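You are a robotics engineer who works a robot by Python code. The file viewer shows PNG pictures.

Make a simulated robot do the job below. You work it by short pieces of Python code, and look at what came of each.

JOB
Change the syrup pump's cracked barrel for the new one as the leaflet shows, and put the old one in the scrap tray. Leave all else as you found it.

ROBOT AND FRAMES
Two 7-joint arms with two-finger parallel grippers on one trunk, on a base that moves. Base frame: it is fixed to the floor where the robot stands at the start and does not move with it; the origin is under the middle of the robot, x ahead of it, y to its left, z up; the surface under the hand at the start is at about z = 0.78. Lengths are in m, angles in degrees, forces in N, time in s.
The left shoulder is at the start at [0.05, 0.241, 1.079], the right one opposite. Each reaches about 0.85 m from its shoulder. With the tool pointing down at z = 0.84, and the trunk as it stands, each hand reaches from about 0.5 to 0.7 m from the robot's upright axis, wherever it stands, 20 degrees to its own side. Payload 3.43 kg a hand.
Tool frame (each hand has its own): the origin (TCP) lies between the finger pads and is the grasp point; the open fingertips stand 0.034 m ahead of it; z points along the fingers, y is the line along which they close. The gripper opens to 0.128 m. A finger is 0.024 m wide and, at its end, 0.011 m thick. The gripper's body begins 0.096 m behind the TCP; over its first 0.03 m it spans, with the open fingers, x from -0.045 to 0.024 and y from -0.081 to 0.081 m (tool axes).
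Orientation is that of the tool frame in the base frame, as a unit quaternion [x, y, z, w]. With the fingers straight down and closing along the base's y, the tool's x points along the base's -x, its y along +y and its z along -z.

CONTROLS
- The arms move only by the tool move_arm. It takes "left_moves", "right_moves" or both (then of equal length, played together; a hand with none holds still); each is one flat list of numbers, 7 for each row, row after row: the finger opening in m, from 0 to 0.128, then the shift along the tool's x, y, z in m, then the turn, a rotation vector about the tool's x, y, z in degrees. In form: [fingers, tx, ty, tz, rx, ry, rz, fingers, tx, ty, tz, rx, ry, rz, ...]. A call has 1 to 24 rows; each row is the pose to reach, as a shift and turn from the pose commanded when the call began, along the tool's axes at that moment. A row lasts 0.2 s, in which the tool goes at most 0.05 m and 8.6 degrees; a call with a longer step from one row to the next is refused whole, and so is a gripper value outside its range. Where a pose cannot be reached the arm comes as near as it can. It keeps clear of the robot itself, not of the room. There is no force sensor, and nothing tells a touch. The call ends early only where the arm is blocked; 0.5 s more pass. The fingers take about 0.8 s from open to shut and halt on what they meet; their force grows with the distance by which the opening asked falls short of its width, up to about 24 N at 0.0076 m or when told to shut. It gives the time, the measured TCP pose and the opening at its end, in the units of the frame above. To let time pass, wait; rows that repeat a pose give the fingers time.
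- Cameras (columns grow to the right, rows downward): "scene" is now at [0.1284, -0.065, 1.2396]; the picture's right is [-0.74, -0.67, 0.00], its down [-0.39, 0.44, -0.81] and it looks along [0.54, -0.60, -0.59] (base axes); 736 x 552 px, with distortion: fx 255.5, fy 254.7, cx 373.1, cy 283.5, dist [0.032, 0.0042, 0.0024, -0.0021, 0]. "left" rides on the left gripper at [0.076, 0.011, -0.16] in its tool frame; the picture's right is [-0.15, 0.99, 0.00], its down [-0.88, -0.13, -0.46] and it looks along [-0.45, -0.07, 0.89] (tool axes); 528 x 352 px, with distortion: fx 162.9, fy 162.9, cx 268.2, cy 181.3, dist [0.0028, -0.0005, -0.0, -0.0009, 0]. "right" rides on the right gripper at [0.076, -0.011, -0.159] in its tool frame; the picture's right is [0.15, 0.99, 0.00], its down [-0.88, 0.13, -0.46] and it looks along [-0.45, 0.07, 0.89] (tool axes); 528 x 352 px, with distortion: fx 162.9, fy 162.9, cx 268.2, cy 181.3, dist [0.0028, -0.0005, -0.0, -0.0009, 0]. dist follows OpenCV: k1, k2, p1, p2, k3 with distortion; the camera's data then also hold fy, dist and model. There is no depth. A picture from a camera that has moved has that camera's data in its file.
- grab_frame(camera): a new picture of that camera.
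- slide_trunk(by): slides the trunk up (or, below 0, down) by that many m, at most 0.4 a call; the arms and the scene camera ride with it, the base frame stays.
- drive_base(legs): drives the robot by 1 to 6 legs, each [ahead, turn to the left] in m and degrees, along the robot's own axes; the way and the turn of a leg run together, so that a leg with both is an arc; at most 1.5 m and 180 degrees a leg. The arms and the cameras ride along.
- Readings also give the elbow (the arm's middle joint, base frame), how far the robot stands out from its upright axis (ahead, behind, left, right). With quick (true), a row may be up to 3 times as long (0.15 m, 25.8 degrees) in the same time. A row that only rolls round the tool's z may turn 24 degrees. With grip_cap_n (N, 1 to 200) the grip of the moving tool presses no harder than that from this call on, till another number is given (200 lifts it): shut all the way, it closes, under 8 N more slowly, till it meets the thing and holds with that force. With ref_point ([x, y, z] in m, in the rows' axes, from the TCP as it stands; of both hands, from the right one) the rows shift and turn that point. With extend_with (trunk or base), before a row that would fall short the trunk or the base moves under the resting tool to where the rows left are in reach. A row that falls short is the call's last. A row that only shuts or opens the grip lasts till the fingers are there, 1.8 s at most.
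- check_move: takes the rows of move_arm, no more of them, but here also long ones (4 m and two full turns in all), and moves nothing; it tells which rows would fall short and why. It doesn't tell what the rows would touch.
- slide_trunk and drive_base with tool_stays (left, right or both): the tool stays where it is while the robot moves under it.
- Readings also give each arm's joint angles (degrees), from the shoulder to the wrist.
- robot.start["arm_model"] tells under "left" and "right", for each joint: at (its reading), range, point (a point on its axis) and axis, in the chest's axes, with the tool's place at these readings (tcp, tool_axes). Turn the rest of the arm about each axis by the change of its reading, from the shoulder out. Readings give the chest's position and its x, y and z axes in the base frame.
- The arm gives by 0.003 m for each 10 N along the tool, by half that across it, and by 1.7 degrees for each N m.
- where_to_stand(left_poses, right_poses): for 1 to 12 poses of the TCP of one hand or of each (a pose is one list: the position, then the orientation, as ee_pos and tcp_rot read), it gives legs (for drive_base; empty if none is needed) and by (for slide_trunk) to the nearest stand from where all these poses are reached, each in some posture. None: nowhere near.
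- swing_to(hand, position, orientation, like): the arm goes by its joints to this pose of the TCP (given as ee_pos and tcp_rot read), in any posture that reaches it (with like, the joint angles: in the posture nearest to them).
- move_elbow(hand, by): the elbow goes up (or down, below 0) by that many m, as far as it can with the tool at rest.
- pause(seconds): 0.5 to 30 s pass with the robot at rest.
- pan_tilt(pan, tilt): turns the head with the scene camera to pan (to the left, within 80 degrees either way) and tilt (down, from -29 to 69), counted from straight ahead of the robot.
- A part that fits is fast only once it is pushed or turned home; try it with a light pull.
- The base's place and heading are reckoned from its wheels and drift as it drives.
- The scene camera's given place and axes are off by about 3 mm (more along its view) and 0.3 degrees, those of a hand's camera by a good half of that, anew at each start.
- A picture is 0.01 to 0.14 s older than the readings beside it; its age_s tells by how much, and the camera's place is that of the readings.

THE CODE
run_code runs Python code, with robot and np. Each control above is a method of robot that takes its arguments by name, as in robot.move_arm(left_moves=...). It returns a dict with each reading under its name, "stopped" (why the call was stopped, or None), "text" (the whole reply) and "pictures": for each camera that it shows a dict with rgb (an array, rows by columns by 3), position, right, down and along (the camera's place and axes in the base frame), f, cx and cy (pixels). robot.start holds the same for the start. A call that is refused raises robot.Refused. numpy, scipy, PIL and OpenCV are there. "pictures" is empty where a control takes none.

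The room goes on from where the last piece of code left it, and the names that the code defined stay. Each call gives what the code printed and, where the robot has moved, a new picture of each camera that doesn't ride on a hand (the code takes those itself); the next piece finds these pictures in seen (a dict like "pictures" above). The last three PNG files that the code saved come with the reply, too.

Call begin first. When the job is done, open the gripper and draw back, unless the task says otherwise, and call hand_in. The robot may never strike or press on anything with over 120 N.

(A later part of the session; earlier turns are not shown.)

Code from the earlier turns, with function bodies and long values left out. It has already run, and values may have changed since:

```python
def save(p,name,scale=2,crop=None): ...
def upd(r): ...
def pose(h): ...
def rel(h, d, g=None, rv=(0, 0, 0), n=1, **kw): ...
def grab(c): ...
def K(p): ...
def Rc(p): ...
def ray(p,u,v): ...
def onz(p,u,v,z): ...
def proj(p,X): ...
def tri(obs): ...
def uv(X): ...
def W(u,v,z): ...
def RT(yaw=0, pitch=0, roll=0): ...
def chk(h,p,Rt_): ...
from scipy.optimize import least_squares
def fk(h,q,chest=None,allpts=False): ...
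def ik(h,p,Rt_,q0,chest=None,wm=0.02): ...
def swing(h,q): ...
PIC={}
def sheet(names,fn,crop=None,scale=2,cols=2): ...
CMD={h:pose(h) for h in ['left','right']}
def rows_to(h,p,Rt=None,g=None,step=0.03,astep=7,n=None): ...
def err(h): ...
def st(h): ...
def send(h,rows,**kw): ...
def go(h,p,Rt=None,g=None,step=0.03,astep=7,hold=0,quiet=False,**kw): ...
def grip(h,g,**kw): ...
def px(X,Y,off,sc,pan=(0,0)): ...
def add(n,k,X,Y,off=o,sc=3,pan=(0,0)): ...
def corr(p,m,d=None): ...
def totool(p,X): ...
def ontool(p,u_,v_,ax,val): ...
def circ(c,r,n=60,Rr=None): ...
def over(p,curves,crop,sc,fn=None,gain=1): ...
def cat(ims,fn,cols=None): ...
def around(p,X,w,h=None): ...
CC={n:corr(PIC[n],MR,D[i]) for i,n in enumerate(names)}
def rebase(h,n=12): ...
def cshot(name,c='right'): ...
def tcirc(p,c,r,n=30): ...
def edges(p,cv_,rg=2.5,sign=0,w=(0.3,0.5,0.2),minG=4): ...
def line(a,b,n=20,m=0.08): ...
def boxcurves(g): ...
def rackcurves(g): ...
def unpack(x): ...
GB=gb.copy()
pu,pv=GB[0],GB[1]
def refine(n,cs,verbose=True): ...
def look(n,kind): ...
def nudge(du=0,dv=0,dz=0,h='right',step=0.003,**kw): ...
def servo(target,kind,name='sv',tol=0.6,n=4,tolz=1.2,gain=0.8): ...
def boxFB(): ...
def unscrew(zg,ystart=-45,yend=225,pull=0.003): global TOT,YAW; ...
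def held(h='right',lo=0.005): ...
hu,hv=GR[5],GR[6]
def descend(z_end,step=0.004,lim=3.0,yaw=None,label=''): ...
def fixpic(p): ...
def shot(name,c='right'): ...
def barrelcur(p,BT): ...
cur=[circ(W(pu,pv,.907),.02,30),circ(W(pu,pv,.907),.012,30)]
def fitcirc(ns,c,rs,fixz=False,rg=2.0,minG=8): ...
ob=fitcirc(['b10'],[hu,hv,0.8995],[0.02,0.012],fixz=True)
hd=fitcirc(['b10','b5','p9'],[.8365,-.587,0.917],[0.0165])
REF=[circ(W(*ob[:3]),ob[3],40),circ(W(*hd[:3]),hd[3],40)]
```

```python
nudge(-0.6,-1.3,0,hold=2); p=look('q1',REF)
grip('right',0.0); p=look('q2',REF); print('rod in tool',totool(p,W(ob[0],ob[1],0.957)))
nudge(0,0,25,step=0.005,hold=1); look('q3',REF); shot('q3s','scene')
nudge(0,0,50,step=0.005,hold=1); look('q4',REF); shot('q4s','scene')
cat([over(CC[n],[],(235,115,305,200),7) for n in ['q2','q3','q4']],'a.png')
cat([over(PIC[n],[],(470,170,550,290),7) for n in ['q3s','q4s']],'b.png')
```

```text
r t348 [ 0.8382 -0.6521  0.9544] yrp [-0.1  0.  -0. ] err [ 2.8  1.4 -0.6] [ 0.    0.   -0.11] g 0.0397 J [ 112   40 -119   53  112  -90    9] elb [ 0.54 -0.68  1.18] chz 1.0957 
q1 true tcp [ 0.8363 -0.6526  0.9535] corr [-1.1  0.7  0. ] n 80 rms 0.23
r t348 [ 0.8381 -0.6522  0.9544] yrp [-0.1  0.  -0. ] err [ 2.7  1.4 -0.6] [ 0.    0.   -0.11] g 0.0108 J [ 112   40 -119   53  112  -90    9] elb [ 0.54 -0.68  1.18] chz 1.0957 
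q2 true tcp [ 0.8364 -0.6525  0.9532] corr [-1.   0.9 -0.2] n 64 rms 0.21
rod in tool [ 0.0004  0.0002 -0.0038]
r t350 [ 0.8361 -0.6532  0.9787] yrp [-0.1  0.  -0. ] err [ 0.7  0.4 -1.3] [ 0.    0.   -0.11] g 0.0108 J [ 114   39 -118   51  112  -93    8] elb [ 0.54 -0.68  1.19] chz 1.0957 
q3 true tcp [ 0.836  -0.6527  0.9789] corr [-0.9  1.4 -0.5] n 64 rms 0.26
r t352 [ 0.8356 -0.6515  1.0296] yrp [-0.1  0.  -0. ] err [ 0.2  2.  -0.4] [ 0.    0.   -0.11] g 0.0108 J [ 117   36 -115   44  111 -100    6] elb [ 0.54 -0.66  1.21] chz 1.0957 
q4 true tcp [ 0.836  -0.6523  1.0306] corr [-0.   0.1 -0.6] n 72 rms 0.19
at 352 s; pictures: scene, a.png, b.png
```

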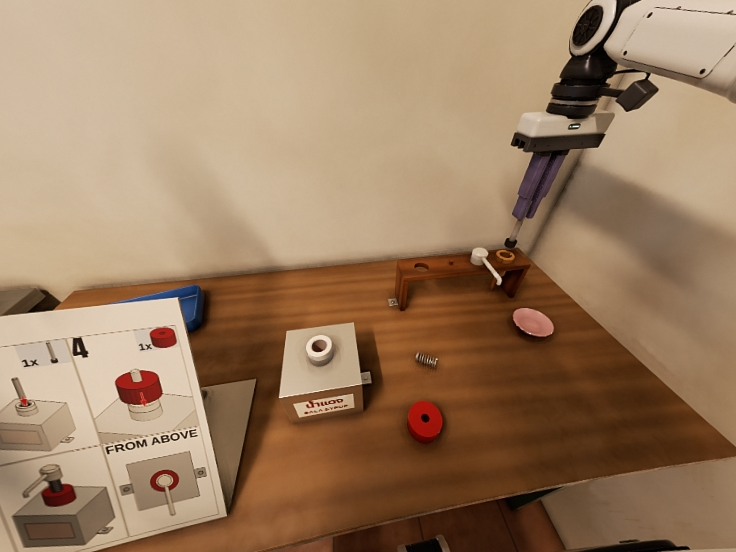

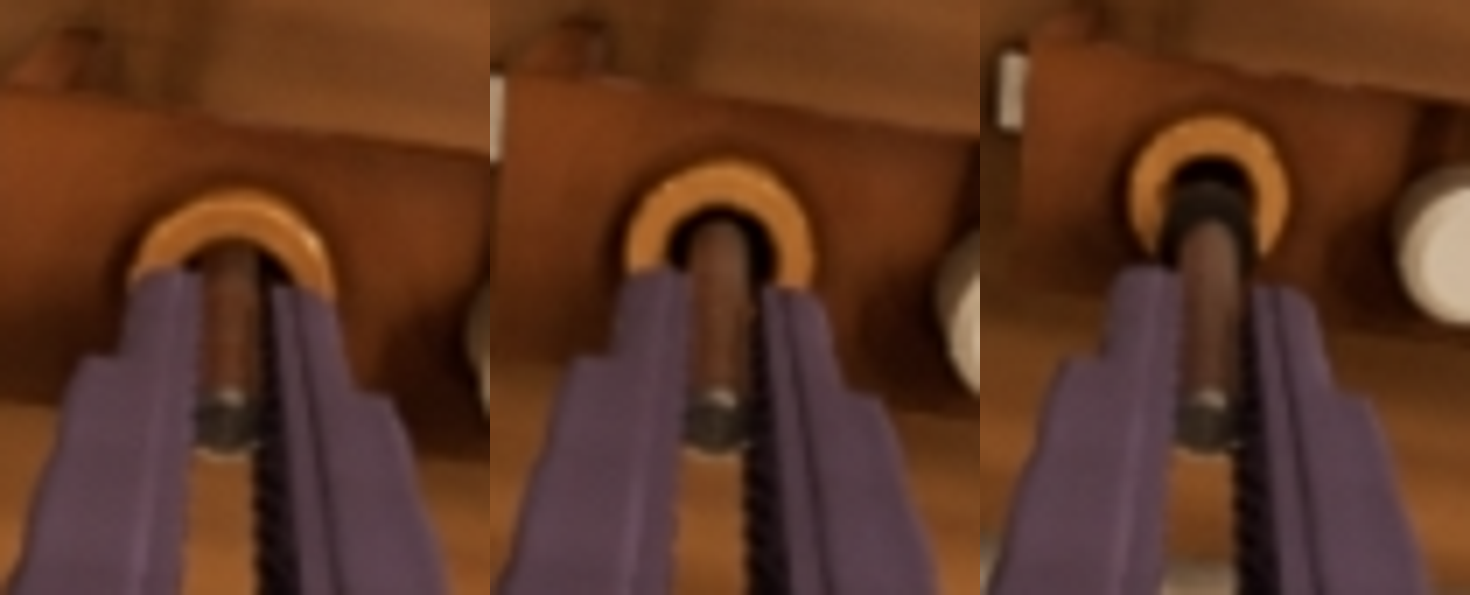

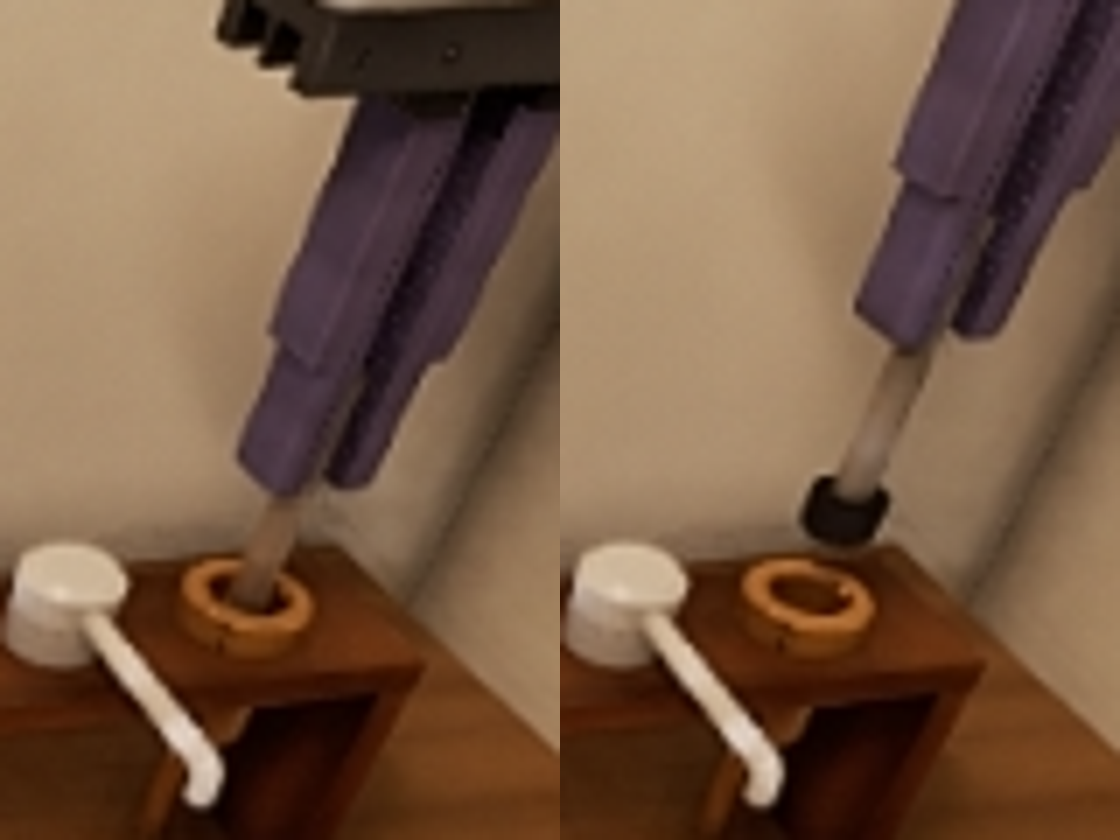

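```python
nudge(0,0,22,step=0.01)
go('right',W(0.74,-0.45,1.052),RT(0),step=0.015); held()
go('right',W(pu,pv,1.05),RT(0),step=0.015); held()
go('right',W(pu+0.0002,pv-0.0004,1.025),RT(0),step=0.008,hold=2)
p=look('q5','box'); shot('q5s','scene')
PT=np.array([0.0002,-0.0003,-0.004])
def pistoncur(p,PT): return [tcirc(p,PT,.006,16),tcirc(p,PT+[0,0,0.094],.011),tcirc(p,PT+[0,0,0.106],.011)]
bore=[circ(W(pu,pv-0.0003,.907),.012,30),circ(W(pu,pv-0.0003,.907),.02,30)]
cat([over(p,pistoncur(p,PT)+bore,(240,120,295,190),12),over(p,[],(240,120,295,190),12)],'a.png')
over(PIC['q5s'],[],(275,260,355,380),8,'b.png')
```

```text
r t353 [ 0.8354 -0.652   1.0512] yrp [-0.1  0.  -0. ] err [-0.   1.6 -0.8] [ 0.    0.   -0.11] g 0.0108 J [ 119   33 -118   40  114 -102    4] elb [ 0.54 -0.65  1.22] chz 1.0961 
r t356 [ 0.7399 -0.4475  1.0522] yrp [-0.1  0.  -0. ] err [-0.1  2.5  0.2] [ 0.    0.   -0.11] g 0.0108 J [ 128   33 -112   84  121  -94   46] elb [ 0.52 -0.65  1.26] chz 1.0967 
r t360 [ 0.6455 -0.2228  1.0502] yrp [-0.1  0.  -0. ] err [0.1 0.1 0.2] [ 0.    0.   -0.11] g 0.0108 J [ 130    5 -105   84  131  -86   73] elb [ 0.54 -0.51  1.29] chz 1.0967 
r t361 [ 0.6465 -0.2226  1.0246] yrp [-0.1  0.  -0. ] err [ 0.9  0.7 -0.4] [ 0.    0.   -0.11] g 0.0108 J [ 128    5 -106   86  129  -83   74] elb [ 0.55 -0.51  1.29] chz 1.0967 
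q5 true tcp [ 0.6466 -0.2226  1.0246] corr [-0.8 -0.6 -0.3] n 65 rms 0.19
at 361 s; pictures: scene, a.png, b.png
```

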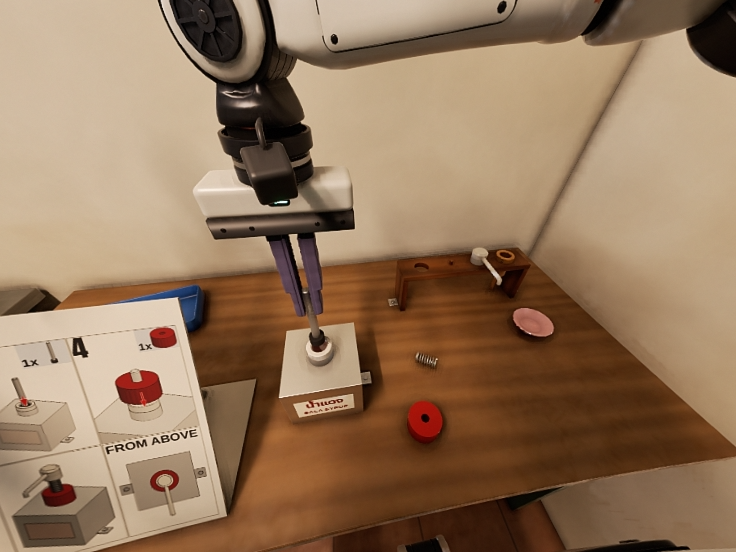

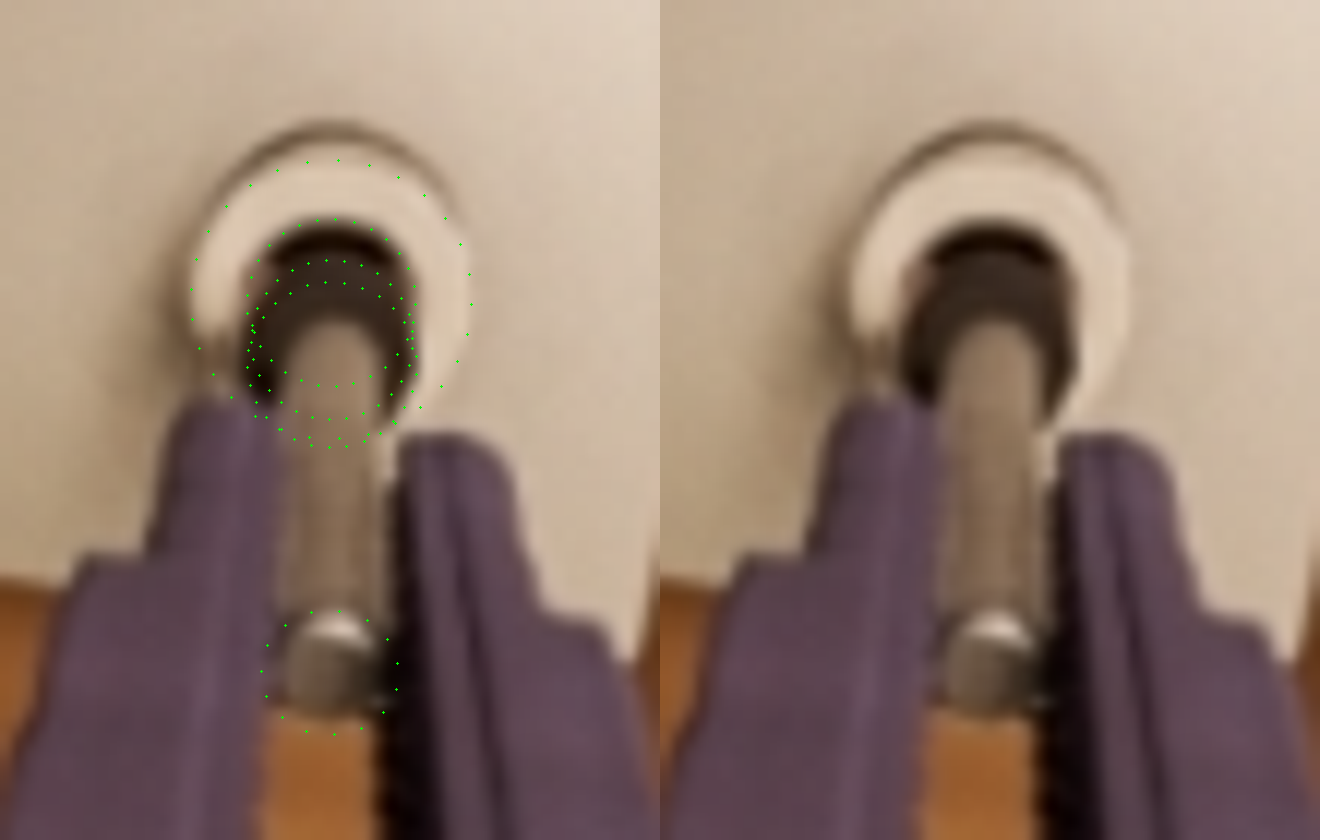

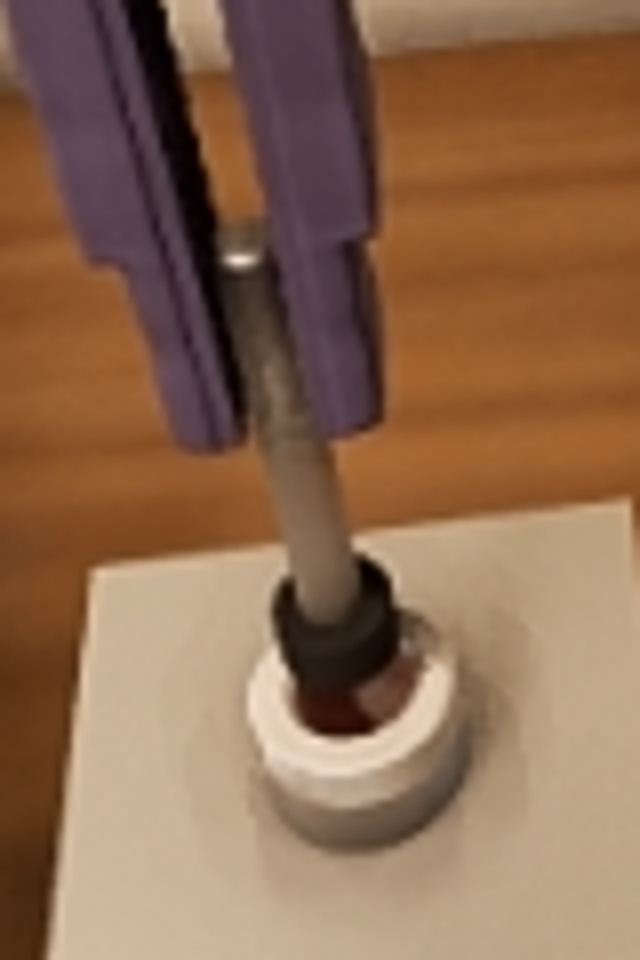

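```python
nudge(-1.0,-0.4,-11,hold=2); p=look('q6','box')
e=uv(W(pu+0.0002,pv-0.0001,1.013)-p['tp'])*1000; print(e)
if np.hypot(e[0],e[1])>0.5: nudge(e[0]*0.8,e[1]*0.8,-1,hold=2); p=look('q6','box')
ok=descend(0.996,step=0.003)
p=look('q7','box'); shot('q7s','scene')
cat([over(CC[n],[],(240,120,295,190),10) for n in ['q6','q7']]+[over(PIC['q7s'],[],(285,280,350,380),7)],'a.png')
```

```text
r t363 [ 0.6452 -0.2236  1.0131] yrp [-0.1  0.  -0. ] err [ 0.6  0.1 -0.9] [ 0.    0.   -0.11] g 0.0108 J [ 128    5 -107   88  129  -81   75] elb [ 0.55 -0.5   1.28] chz 1.0979 
q6 true tcp [ 0.6451 -0.2237  1.0127] corr [-1.1  1.7  0.2] n 64 rms 0.24
[0.5042 0.7182 0.2802]
r t363 [ 0.6452 -0.2227  1.0118] yrp [-0.1  0.  -0. ] err [ 0.2  0.4 -1.2] [ 0.    0.   -0.11] g 0.0108 J [ 128    5 -107   88  129  -81   75] elb [ 0.55 -0.5   1.29] chz 1.0979 
q6 true tcp [ 0.645  -0.223   1.0124] corr [ 0.2  0.2 -0. ] n 62 rms 0.14
 [ 0.6452 -0.2217  1.0089] [ 0.2  1.4 -1.1] [ 0.    0.   -0.11] 0.0108
 [ 0.6459 -0.222   1.0054] [ 1.   1.1 -1.6] [ 0.    0.   -0.11] 0.0108
 [ 0.6457 -0.2225  1.0035] [ 0.7  0.6 -0.5] [ 0.    0.   -0.11] 0.0108
 [ 0.6452 -0.2213  1.0014] [0.2 1.8 0.4] [ 0.    0.   -0.11] 0.0108
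 [ 0.6448 -0.2216  0.9976] [-0.2  1.5 -0.4] [ 0.    0.   -0.11] 0.0108
 [ 0.6458 -0.2225  0.9957] [ 0.9  0.6 -0.3] [ 0.    0.   -0.11] 0.0108
q7 true tcp [ 0.6449 -0.2226  0.9951] corr [0.2 0.9 0.2] n 64 rms 0.18
at 367 s; pictures: scene, a.png
```

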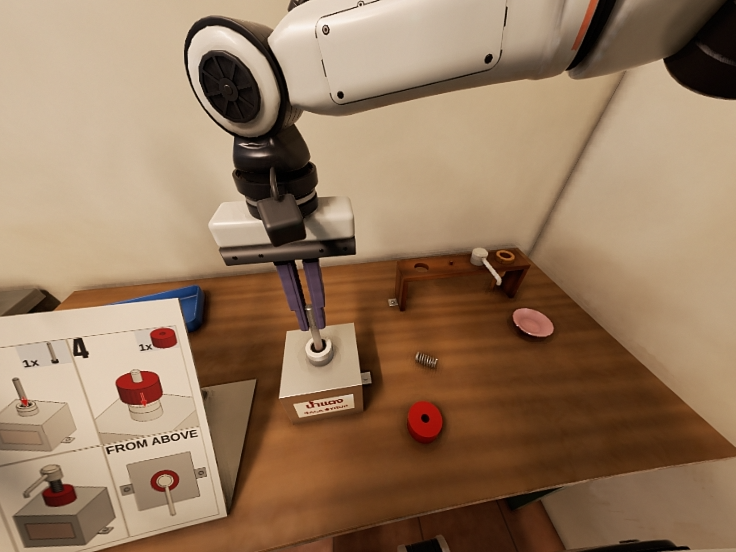

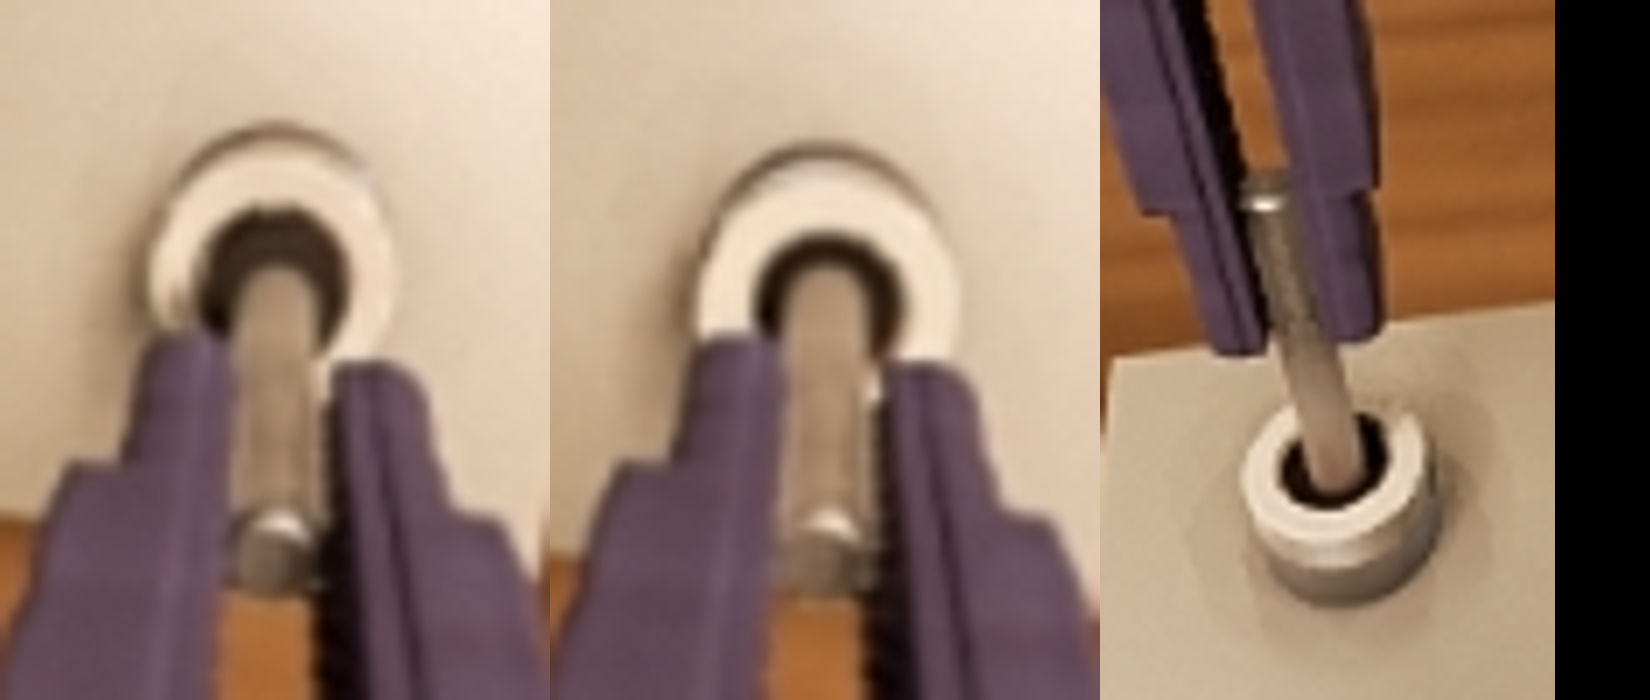

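```python
descend(0.966,step=0.008)
for z in [0.963,0.961,0.959]:
    descend(z,step=0.004); p=look('q8','box')
nudge(0,0,2,hold=1); grip('right',0.04); look('q9','box')
go('right',W(pu,pv,1.01),RT(0),step=0.012,hold=1); p=look('q10','box'); shot('q10s','scene')
cur=[circ(W(pu,pv,.907),.02,30),circ(W(pu,pv,.964),.006,16)]
cat([over(CC[n],cur,around(CC[n],W(pu,pv,.92),50,50),12,gain=0.9) for n in ['d3','q10']],'a.png')
cat([over(PIC[n],[],(295,315,345,375),12) for n in ['u7s','q10s']],'b.png')
```

```text
[ 0.6453 -0.2226  0.9866] [ 0.4  0.5 -1.4] [ 0.    0.   -0.11] 0.0108
 [ 0.645  -0.2216  0.9793] [ 0.   1.5 -0.7] [-0.02  0.11 -0.11] 0.0108
 [ 0.6456 -0.2215  0.9727] [0.6 1.6 0.7] [-0.02  0.11 -0.11] 0.0108
 [ 0.6458 -0.2211  0.9662] [0.8 2.  0.2] [-0.02  0.11 -0.11] 0.0108
 [ 0.6446 -0.2237  0.962 ] [-0.4 -0.6 -1. ] [-0.02  0.11 -0.11] 0.0108
q8 true tcp [ 0.6443 -0.2232  0.962 ] corr [-0.8  0.8 -0.3] n 67 rms 0.16
 [ 0.6443 -0.2232  0.9617] [-0.7 -0.1  0.7] [-0.02  0.11 -0.11] 0.0108
q8 true tcp [ 0.6444 -0.2223  0.9611] corr [-0.6  0.7 -0.2] n 66 rms 0.16
 [ 0.6442 -0.2231  0.9617] [-0.7 -0.   2.7] [-0.02  0.11 -0.11] 0.0108
q8 true tcp [ 0.6444 -0.2223  0.9611] corr [-0.5  0.7 -0.2] n 66 rms 0.16
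r t372 [ 0.6442 -0.2231  0.9617] yrp [-0.1 -0.  -0.1] err [-0.7 -0.   0.7] [-0.02  0.11 -0.11] g 0.0108 J [ 124    5 -110   92  125  -75   77] elb [ 0.56 -0.5   1.27] chz 1.0968 
r t373 [ 0.645  -0.2226  0.9607] yrp [-0.1 -0.  -0.1] err [ 0.   0.5 -0.3] [-0.02  0.11 -0.11] g 0.0399 J [ 124    5 -110   92  125  -75   77] elb [ 0.56 -0.5   1.27] chz 1.0968 
q9 true tcp [ 0.6442 -0.2222  0.9603] corr [-0.8  1.  -0.2] n 69 rms 0.20
r t374 [ 0.6457 -0.2218  1.0093] yrp [-0.1 -0.  -0.1] err [ 0.4  1.1 -0.7] [-0.02  0.11 -0.11] g 0.0399 J [ 128    5 -107   88  129  -81   74] elb [ 0.55 -0.5   1.28] chz 1.0973 
q10 true tcp [ 0.6457 -0.2224  1.0093] corr [ 0.1 -0.6  0.1] n 68 rms 0.17
at 374 s; pictures: scene, a.png, b.png
```

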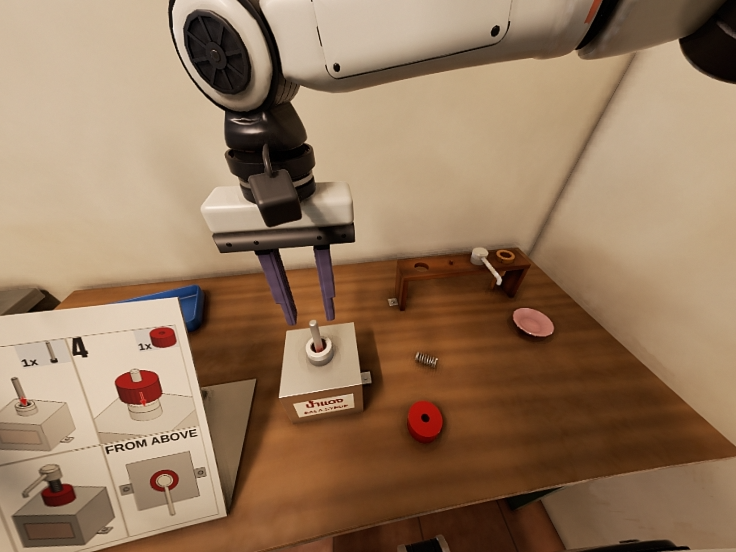

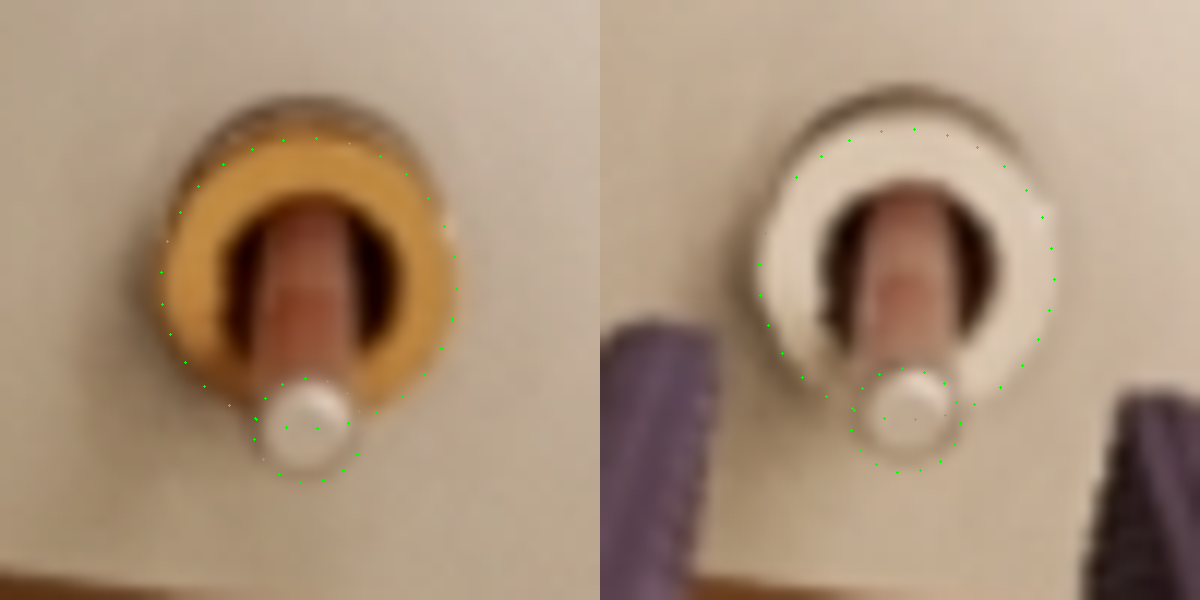

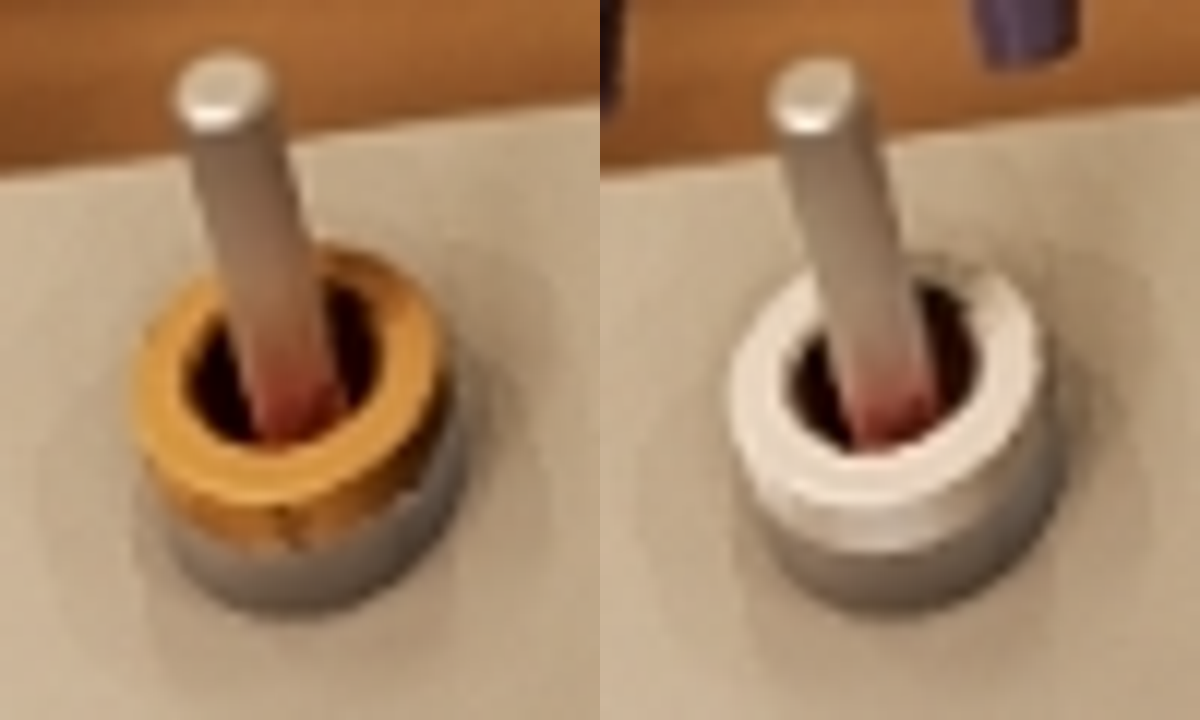

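```python
go('right',W(0.56,-0.37,1.02),RT(0),g=0.075)
go('right',W(0.549,-0.379,0.87),RT(0),step=0.02,hold=1); cshot('w0')
cc=fitcirc(['w0'],[0.549,-0.379,0.809],[0.0262,0.0072],fixz=True,rg=3,minG=3); print(cc)
CREF=[circ(W(*cc[:3]),cc[3],40),circ(W(*cc[:3]),cc[4],20)]
go('right',W(cc[0],cc[1],0.819),RT(0),step=0.012,hold=2); cshot('w1')
c1=fitcirc(['w1'],cc[:3],cc[3:],fixz=True,rg=3,minG=3); print(c1, totool(CC['w1'],W(*c1[:3])))
cat([over(CC[n],CREF,(220,110,315,215),7) for n in ['w0','w1']],'a.png')
```

```text
r t376 [ 0.5603 -0.3694  1.0198] yrp [-0.   0.   0.1] err [ 0.3  0.6 -0.2] [ 0.02 -0.11 -0.  ] g 0.0746 J [ 138   35 -108  122  129  -81   79] elb [ 0.49 -0.66  1.29] chz 1.0967 
r t378 [ 0.5503 -0.3794  0.8693] yrp [-0.1  0.  -0. ] err [ 1.3 -0.4 -0.7] [ 0.    0.   -0.11] g 0.0746 J [ 124   32 -122  134  104  -62   91] elb [ 0.53 -0.65  1.24] chz 1.0971 
[ 0.55   -0.379   0.809   0.0272  0.0063]
r t380 [ 0.5492 -0.3786  0.8187] yrp [-0.1  0.  -0. ] err [-0.9  0.4 -0.3] [ 0.    0.   -0.11] g 0.0746 J [ 118   28 -128  133   94  -57   96] elb [ 0.56 -0.63  1.22] chz 1.0963 
[ 0.5496 -0.3792  0.809   0.0274  0.0064] [-0.0004 -0.0011  0.0093]
at 380 s; pictures: scene, a.png
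```

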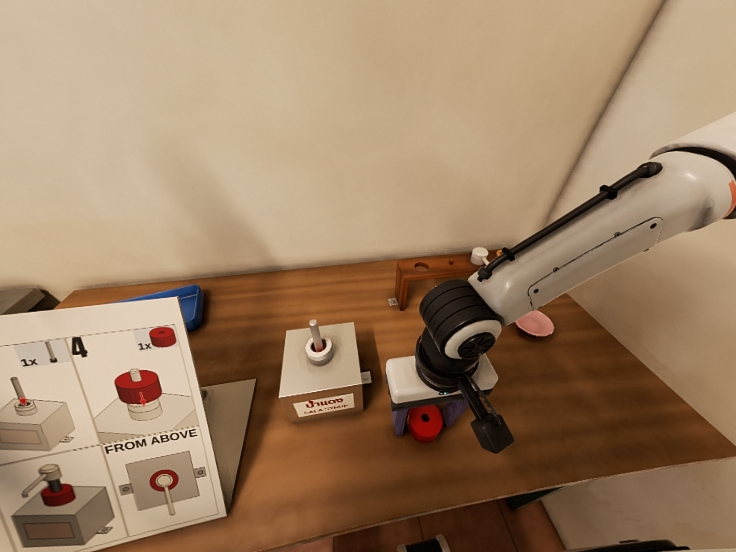

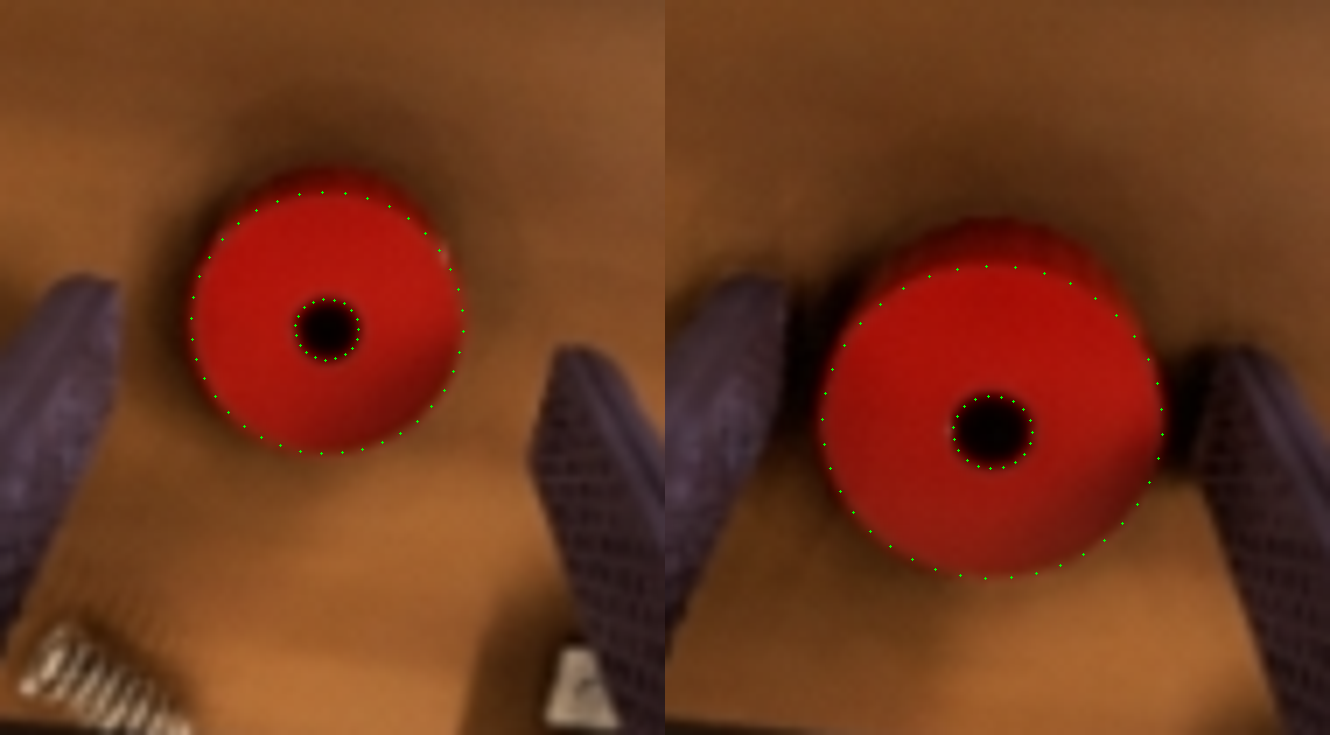

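```python
nudge(0.3,-0.6,-0.8,hold=2)
grip('right',0.0); cshot('w2')
def intool(n,c,rs,**kw):
    # fit circles perpendicular to tool z, in the tool frame, z fixed
    p=CC[n]; x=np.r_[c[:2],rs].astype(float)
    cv_=lambda x:[tcirc(p,[x[0],x[1],c[2]],r,40) for r in x[2:]]
    for it in range(3):
        E=[edges(p,k,rg=2 if it==0 else 1.2,minG=kw.get('minG',3)) for k in cv_(x)]
        def f(x):
            r=[]
            for k,(q,nrm,ok) in zip(cv_(x),E):
                e=((proj(p,k)-q)*nrm).sum(1)[ok]; r.append(np.sign(e)*np.sqrt(0.09*np.log1p(e*e/0.09))/0.5)
            return np.r_[np.concatenate(r),(x[2:]-np.array(rs))/0.001]
        x=least_squares(f,x,x_scale=1e-3).x
    return x
go('right',W(0.55,-0.379,1.02),RT(0),step=0.015); held()
go('right',W(pu,pv,1.025),RT(0),step=0.015,hold=1); held()
p=look('w3','box')
for n in ['u6','k1','u1']:
    refine(n,boxcurves(GB)); print(n,intool(n,[0,0,0.0085],[0.027,0.0066]))
for n in ['w2','w3']: print(n,intool(n,[0,0,0.0085],[0.027,0.0066]))
cat([over(CC[n],[],(220,115,315,215),7) for n in ['u6','w3']],'b.png')
```

```text
r t380 [ 0.55   -0.3772  0.817 ] yrp [-0.1  0.  -0. ] err [-0.3  2.4 -1.2] [ 0.    0.   -0.11] g 0.0746 J [ 118   28 -128  133   94  -57   96] elb [ 0.56 -0.63  1.22] chz 1.0963 
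r t382 [ 0.55   -0.3773  0.8169] yrp [-0.1  0.  -0. ] err [-0.3  2.3 -1.3] [ 0.    0.   -0.11] g 0.0532 J [ 118   28 -128  133   94  -57   96] elb [ 0.56 -0.63  1.22] chz 1.0963 
r t385 [ 0.5508 -0.3783  1.0207] yrp [-0.1  0.  -0. ] err [0.8 0.7 0.7] [ 0.    0.   -0.11] g 0.0532 J [ 139   37 -108  124  130  -82   79] elb [ 0.48 -0.67  1.29] chz 1.0972 
r t388 [ 0.6447 -0.2218  1.0232] yrp [-0.1  0.  -0. ] err [-0.6  1.1 -1.8] [ 0.    0.   -0.11] g 0.0532 J [ 129    5 -107   87  130  -82   74] elb [ 0.55 -0.5   1.29] chz 1.0968 
w3 true tcp [ 0.6457 -0.2227  1.0232] corr [-0.6  0.5 -0.2] n 58 rms 0.17
u6 true tcp [ 0.6454 -0.2232  1.0239] corr [-0.2 -0.2  0.1] n 58 rms 0.14
u6 [-0.0009 -0.0004  0.0272  0.007 ]
k1 true tcp [ 0.6443 -0.2226  0.9203] corr [-1.2 -0.6 -1.2] n 65 rms 0.22
k1 [-0.0006 -0.001   0.0271  0.0064]
u1 true tcp [ 0.6458 -0.223   0.9278] corr [-0.  -0.5  0.2] n 66 rms 0.11
u1 [-0.0008 -0.0004  0.027   0.0065]
w2 [ 0.0005 -0.0005  0.0273  0.0063]
w3 [ 0.0004 -0.0004  0.0272  0.007 ]
at 388 s; pictures: scene, b.png
```

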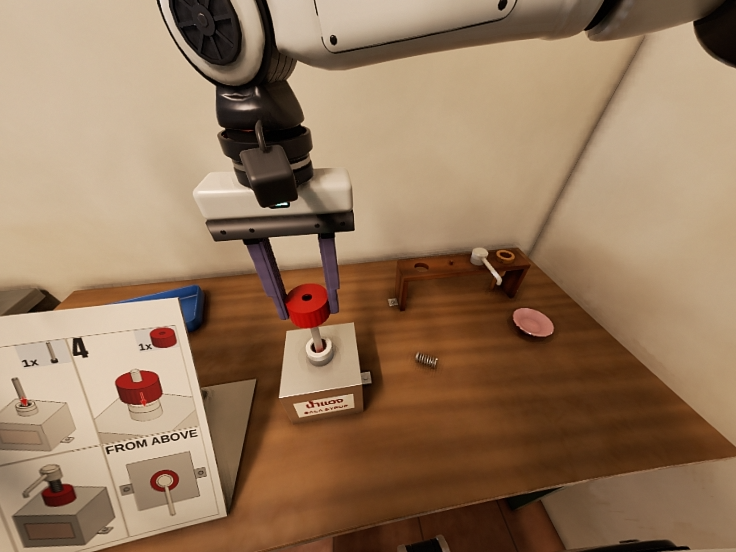

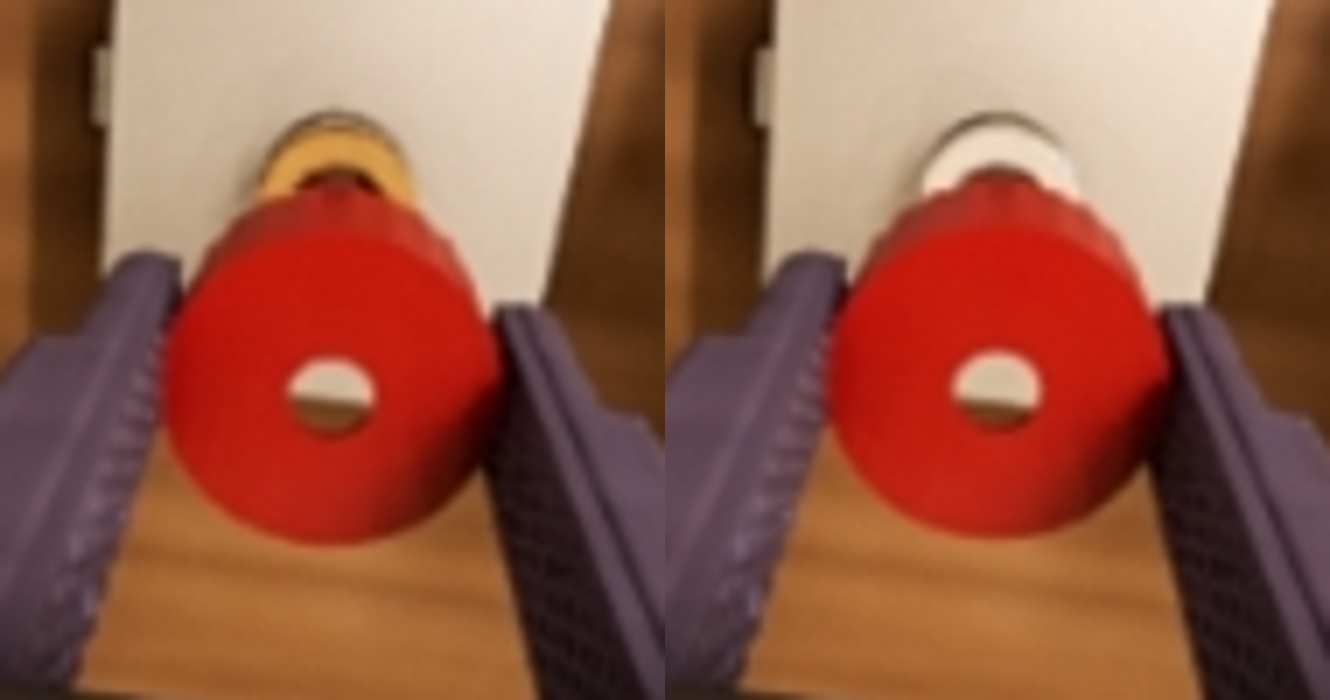

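```python
go('right',W(pu-0.0001,pv,0.984),RT(0),step=0.008,hold=2); p=look('w4','box')
tg=W(0.6455,-0.2227,0.983); e=uv(tg-p['tp'])*1000; print(e)
if np.hypot(e[0],e[1])>0.5: nudge(e[0]*0.8,e[1]*0.8,-2,hold=2); p=look('w4','box')
ok=descend(0.965,step=0.003)
p=look('w5','box')
cat([over(CC[n],[],(220,115,315,215),7) for n in ['w4','w5']],'b.png')
```

```text
r t389 [ 0.6458 -0.2231  0.9829] yrp [-0.1  0.  -0. ] err [ 0.5 -0.2 -1.1] [ 0.    0.   -0.11] g 0.0532 J [ 126    5 -109   90  127  -77   76] elb [ 0.56 -0.5   1.27] chz 1.097 
w4 true tcp [ 0.6453 -0.2228  0.9815] corr [-0.2  0.5 -0.2] n 57 rms 0.20
[0.1898 0.0529 1.5116]
 [ 0.6459 -0.2232  0.98  ] [ 0.6 -0.3 -1. ] [ 0.    0.   -0.11] 0.0532
 [ 0.6452 -0.2242  0.9764] [-0.1 -1.4 -1.6] [ 0.    0.   -0.11] 0.0532
 [ 0.6457 -0.2231  0.974 ] [ 0.4 -0.3 -1. ] [ 0.    0.   -0.11] 0.0532
 [ 0.6467 -0.2228  0.9713] [ 1.4  0.1 -0.7] [ 0.    0.   -0.11] 0.0532
 [ 0.6463 -0.2216  0.9704] [1.  1.3 1.4] [ 0.    0.   -0.11] 0.0532
 [ 0.6467 -0.2223  0.9665] [1.4 0.6 0.5] [ 0.    0.   -0.11] 0.0532
 [ 0.6462 -0.2224  0.9639] [ 0.9  0.5 -1.1] [ 0.    0.   -0.11] 0.0532
w5 true tcp [ 0.646  -0.2218  0.9636] corr [0.1 0.4 0.5] n 57 rms 0.19
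at 393 s; pictures: scene, b.png
```

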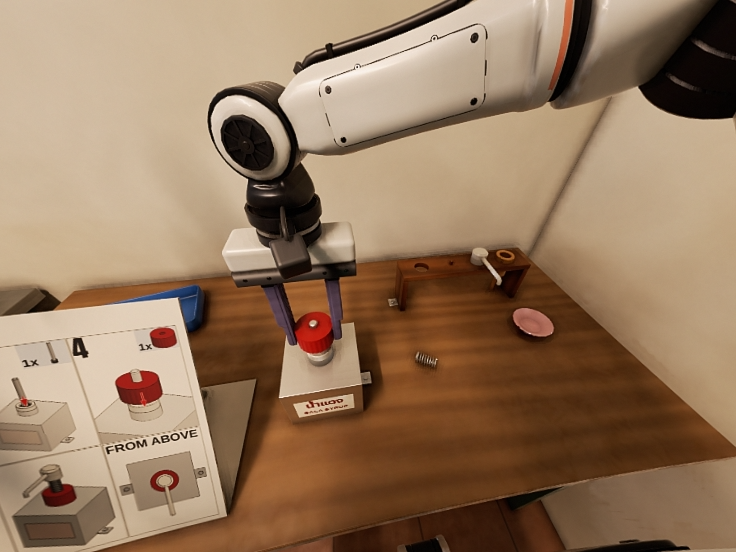

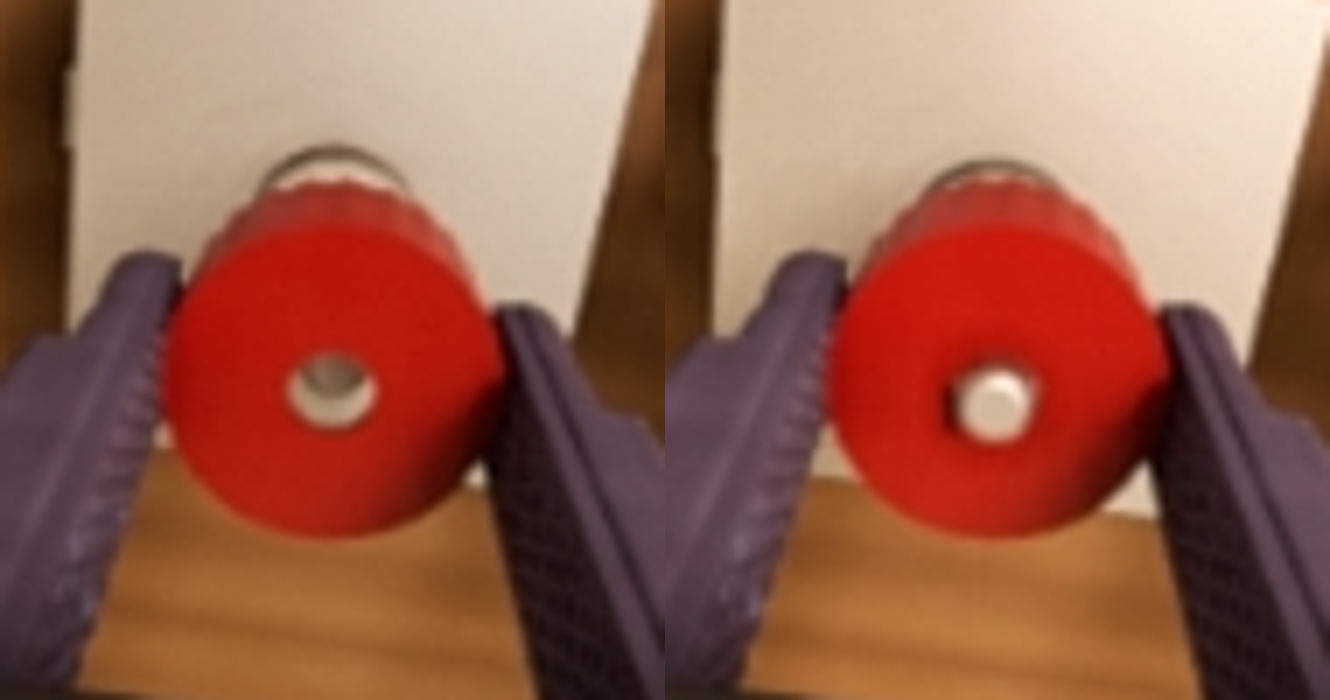

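```python
nudge(0,-0.4,-15,step=0.005,hold=2); p=look('w6','box')
ok=descend(0.934,step=0.004); p=look('w7','box')
for z in [0.931,0.928,0.926,0.924]:
    if not ok: break
    ok=descend(z,step=0.004); p=look('w8','box')
    if p['tp'][2]-z>0.0015: break
```

```text
r t394 [ 0.6466 -0.2227  0.9488] yrp [-0.1  0.  -0. ] err [ 1.3  0.5 -1.2] [ 0.    0.   -0.11] g 0.0532 J [ 124    4 -112   92  124  -73   77] elb [ 0.56 -0.5   1.26] chz 1.0968 
w6 true tcp [ 0.6455 -0.2228  0.9481] corr [-0.7 -0.2  0.1] n 68 rms 0.19
 [ 0.6455 -0.2242  0.9455] [ 0.2 -0.9 -0.5] [ 0.    0.   -0.11] 0.0532
 [ 0.6456 -0.2226  0.94  ] [ 0.3  0.6 -2. ] [ 0.    0.   -0.11] 0.0532
 [ 0.6441 -0.2228  0.9374] [-1.2  0.5 -0.6] [ 0.    0.   -0.11] 0.0532
 [ 0.6446 -0.2224  0.9333] [-0.7  0.8 -0.7] [ 0.    0.   -0.11] 0.0532
w7 true tcp [ 0.6452 -0.2228  0.9328] corr [-0.5 -0.2  0.4] n 67 rms 0.16
 [ 0.6469 -0.2235  0.9303] [ 1.6 -0.2 -0.7] [ 0.02 -0.11 -0.11] 0.0532
w8 true tcp [ 0.6457 -0.2228  0.93  ] corr [-1.  -0.   0.9] n 66 rms 0.17
 [ 0.6475 -0.2214  0.9273] [ 2.2  1.9 -0.7] [ 0.14 -0.09 -0.11] 0.0532
w8 true tcp [ 0.6463 -0.2223  0.9278] corr [-0.4 -0.4 -0.5] n 66 rms 0.14
 [ 0.6475 -0.2214  0.9273] [2.2 1.9 1.3] [ 0.02 -0.11 -0.11] 0.0532
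w8 true tcp [ 0.6463 -0.2223  0.9278] corr [-0.4 -0.4 -0.5] n 66 rms 0.15
at 398 s; pictures: scene
```

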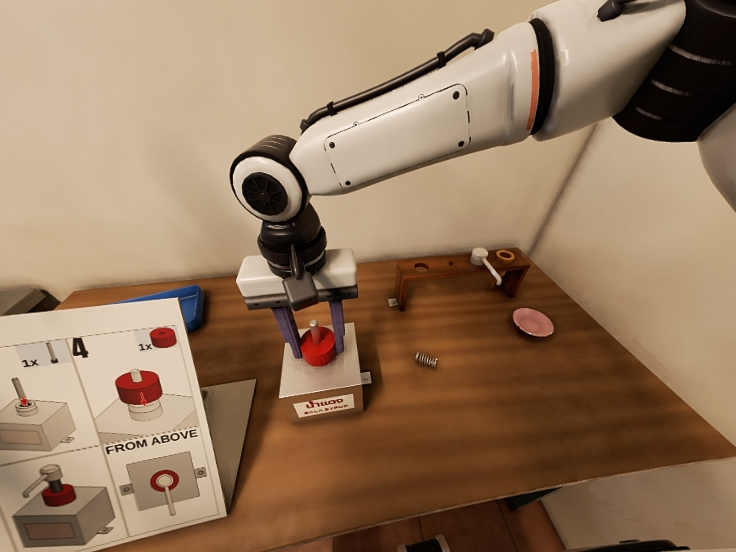

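```python
TOT=0;YAW=0
def screw(yend,push=0.0,dy=15,lim=0.9,cb=None):
    global YAW,TOT
    KP=CMD['right'][0].copy()-[0,0,push]
    while YAW>yend+1e-6:
        YAW-=dy;TOT+=dy;KP=KP-[0,0,0.003*dy/360]
        go('right',KP,RT(YAW),astep=5,hold=1,quiet=True)
        e,a=err('right'); print(TOT,YAW,np.round(uv(pose('right')[0]),4),np.round(e,1),round(a[2],2))
        if a[2]>lim: return True
    return False
print(screw(-75))
p=look('x0','box')
```

```text
15 -15 [ 0.6474 -0.2217  0.9271] [2.2 1.6 1.2] 0.26
30 -30 [ 0.6471 -0.2227  0.9294] [1.9 0.5 3.7] 0.15
45 -45 [ 0.6468 -0.223   0.9293] [1.5 0.3 3.7] -0.0
60 -60 [ 0.6458 -0.2235  0.9281] [ 0.6 -0.2  2.6] 0.06
75 -75 [ 0.6455 -0.2237  0.9279] [ 0.2 -0.4  2.5] -0.02
False
x0 true tcp [ 0.646  -0.2238  0.927 ] corr [-0.9  0.7 -0.6] n 66 rms 0.15
at 403 s; pictures: scene
```

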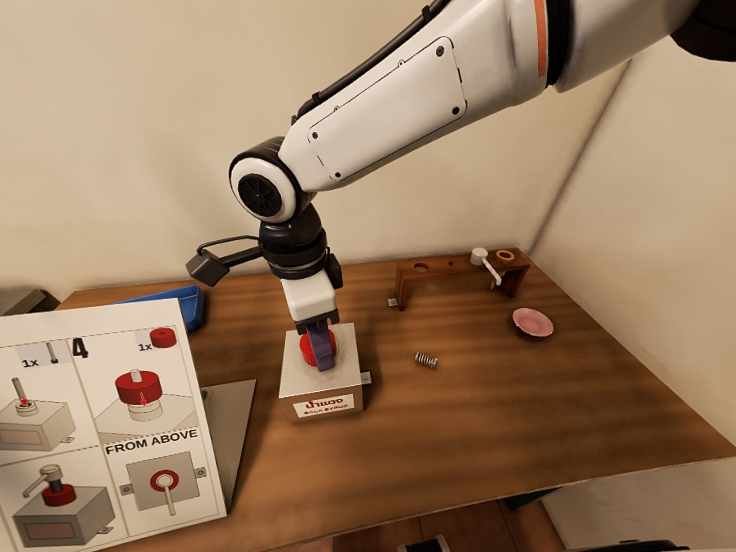

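```python
nudge(0,0,4.5,hold=1); p=look('x1','box')
def regrip(ystart,zg):
    global YAW
    go('right',np.r_[CMD['right'][0][:2],zg],RT(YAW),quiet=True)
    grip('right',0.075)
    KP=W(pu,pv,zg)
    for y in np.linspace(YAW,ystart,5)[1:]: go('right',KP,RT(y),astep=8.4,quiet=True)
    YAW=ystart
    grip('right',0.0); return look('x2','box')
if p['tp'][2]<0.928:
    p=regrip(225,0.927)
    print(screw(-60,push=0.0015,dy=15))
    p=look('x3','box')
```

```text
r t404 [ 0.6455 -0.2237  0.928 ] yrp [-75.   -0.1   0.2] err [ 0.2 -0.4 -1.9] [-0.21  0.1  -0.02] g 0.0532 J [ 132   -2 -124   94  136  -62  145] elb [ 0.54 -0.47  1.29] chz 1.0969 
x1 true tcp [ 0.646  -0.2238  0.927 ] corr [-0.9  0.7 -0.6] n 66 rms 0.14
r t405 [ 0.647  -0.2212  0.926 ] yrp [-75.   -0.1   0.2] err [ 1.7  2.  -1. ] [-0.21  0.1  -0.02] g 0.0749 J [ 132   -2 -125   93  137  -61  145] elb [ 0.54 -0.47  1.3 ] chz 1.0973 
r t415 [ 0.6455 -0.2218  0.9267] yrp [-135.    -0.1   -0.1] err [ 0.1  1.1 -0.3] [ 0.16 -0.03 -0.01] g 0.0529 J [ 102    8  -92   94  102  -89 -139] elb [ 0.6  -0.52  1.16] chz 1.0973 
x2 true tcp [ 0.646  -0.2228  0.9267] corr [-0.1  0.8  0.1] n 63 rms 0.11
90 210 [ 0.6455 -0.2218  0.9266] [0.1 1.1 1.2] -0.26
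105 195 [ 0.6455 -0.2219  0.9265] [0.2 1.  1.2] -0.05
120 180 [ 0.6455 -0.2219  0.9263] [0.2 1.  1.2] -0.11
135 165 [ 0.6455 -0.2219  0.9262] [0.1 0.9 1.2] -0.11
150 150 [ 0.6448 -0.2233  0.9258] [-0.6 -0.5  0.9] 0.05
165 135 [ 0.6448 -0.2233  0.9257] [-0.6 -0.5  1. ] -0.23
180 120 [ 0.6447 -0.2234  0.9255] [-0.7 -0.5  0.9] -0.35
195 105 [ 0.6447 -0.2234  0.9254] [-0.7 -0.5  0.9] -0.18
210 90 [ 0.6446 -0.2234  0.9253] [-0.8 -0.5  0.9] -0.09
225 75 [ 0.645  -0.2228  0.9259] [-0.4  0.1  1.7] -0.17
240 60 [ 0.645  -0.2228  0.9258] [-0.4  0.1  1.7] -0.1
255 45 [ 0.645  -0.2228  0.9257] [-0.4  0.1  1.7] -0.01
270 30 [ 0.6449 -0.2227  0.9256] [-0.4  0.2  1.7] 0.21
285 15 [ 0.6449 -0.2227  0.9254] [-0.4  0.2  1.7] 0.18
300 0 [ 0.6448 -0.2227  0.925 ] [-0.5  0.1  1.4] -0.11
315 -15 [ 0.6448 -0.2227  0.9249] [-0.5  0.1  1.4] -0.11
330 -30 [ 0.6448 -0.2227  0.9248] [-0.5  0.1  1.4] -0.26
345 -45 [ 0.6449 -0.2227  0.9246] [-0.4  0.2  1.4] -0.16
360 -60 [ 0.6449 -0.2227  0.9245] [-0.4  0.2  1.4] -0.02
False
x3 true tcp [ 0.6454 -0.2221  0.9243] corr [ 0.  -0.5 -0.9] n 64 rms 0.14
at 433 s; pictures: scene
```

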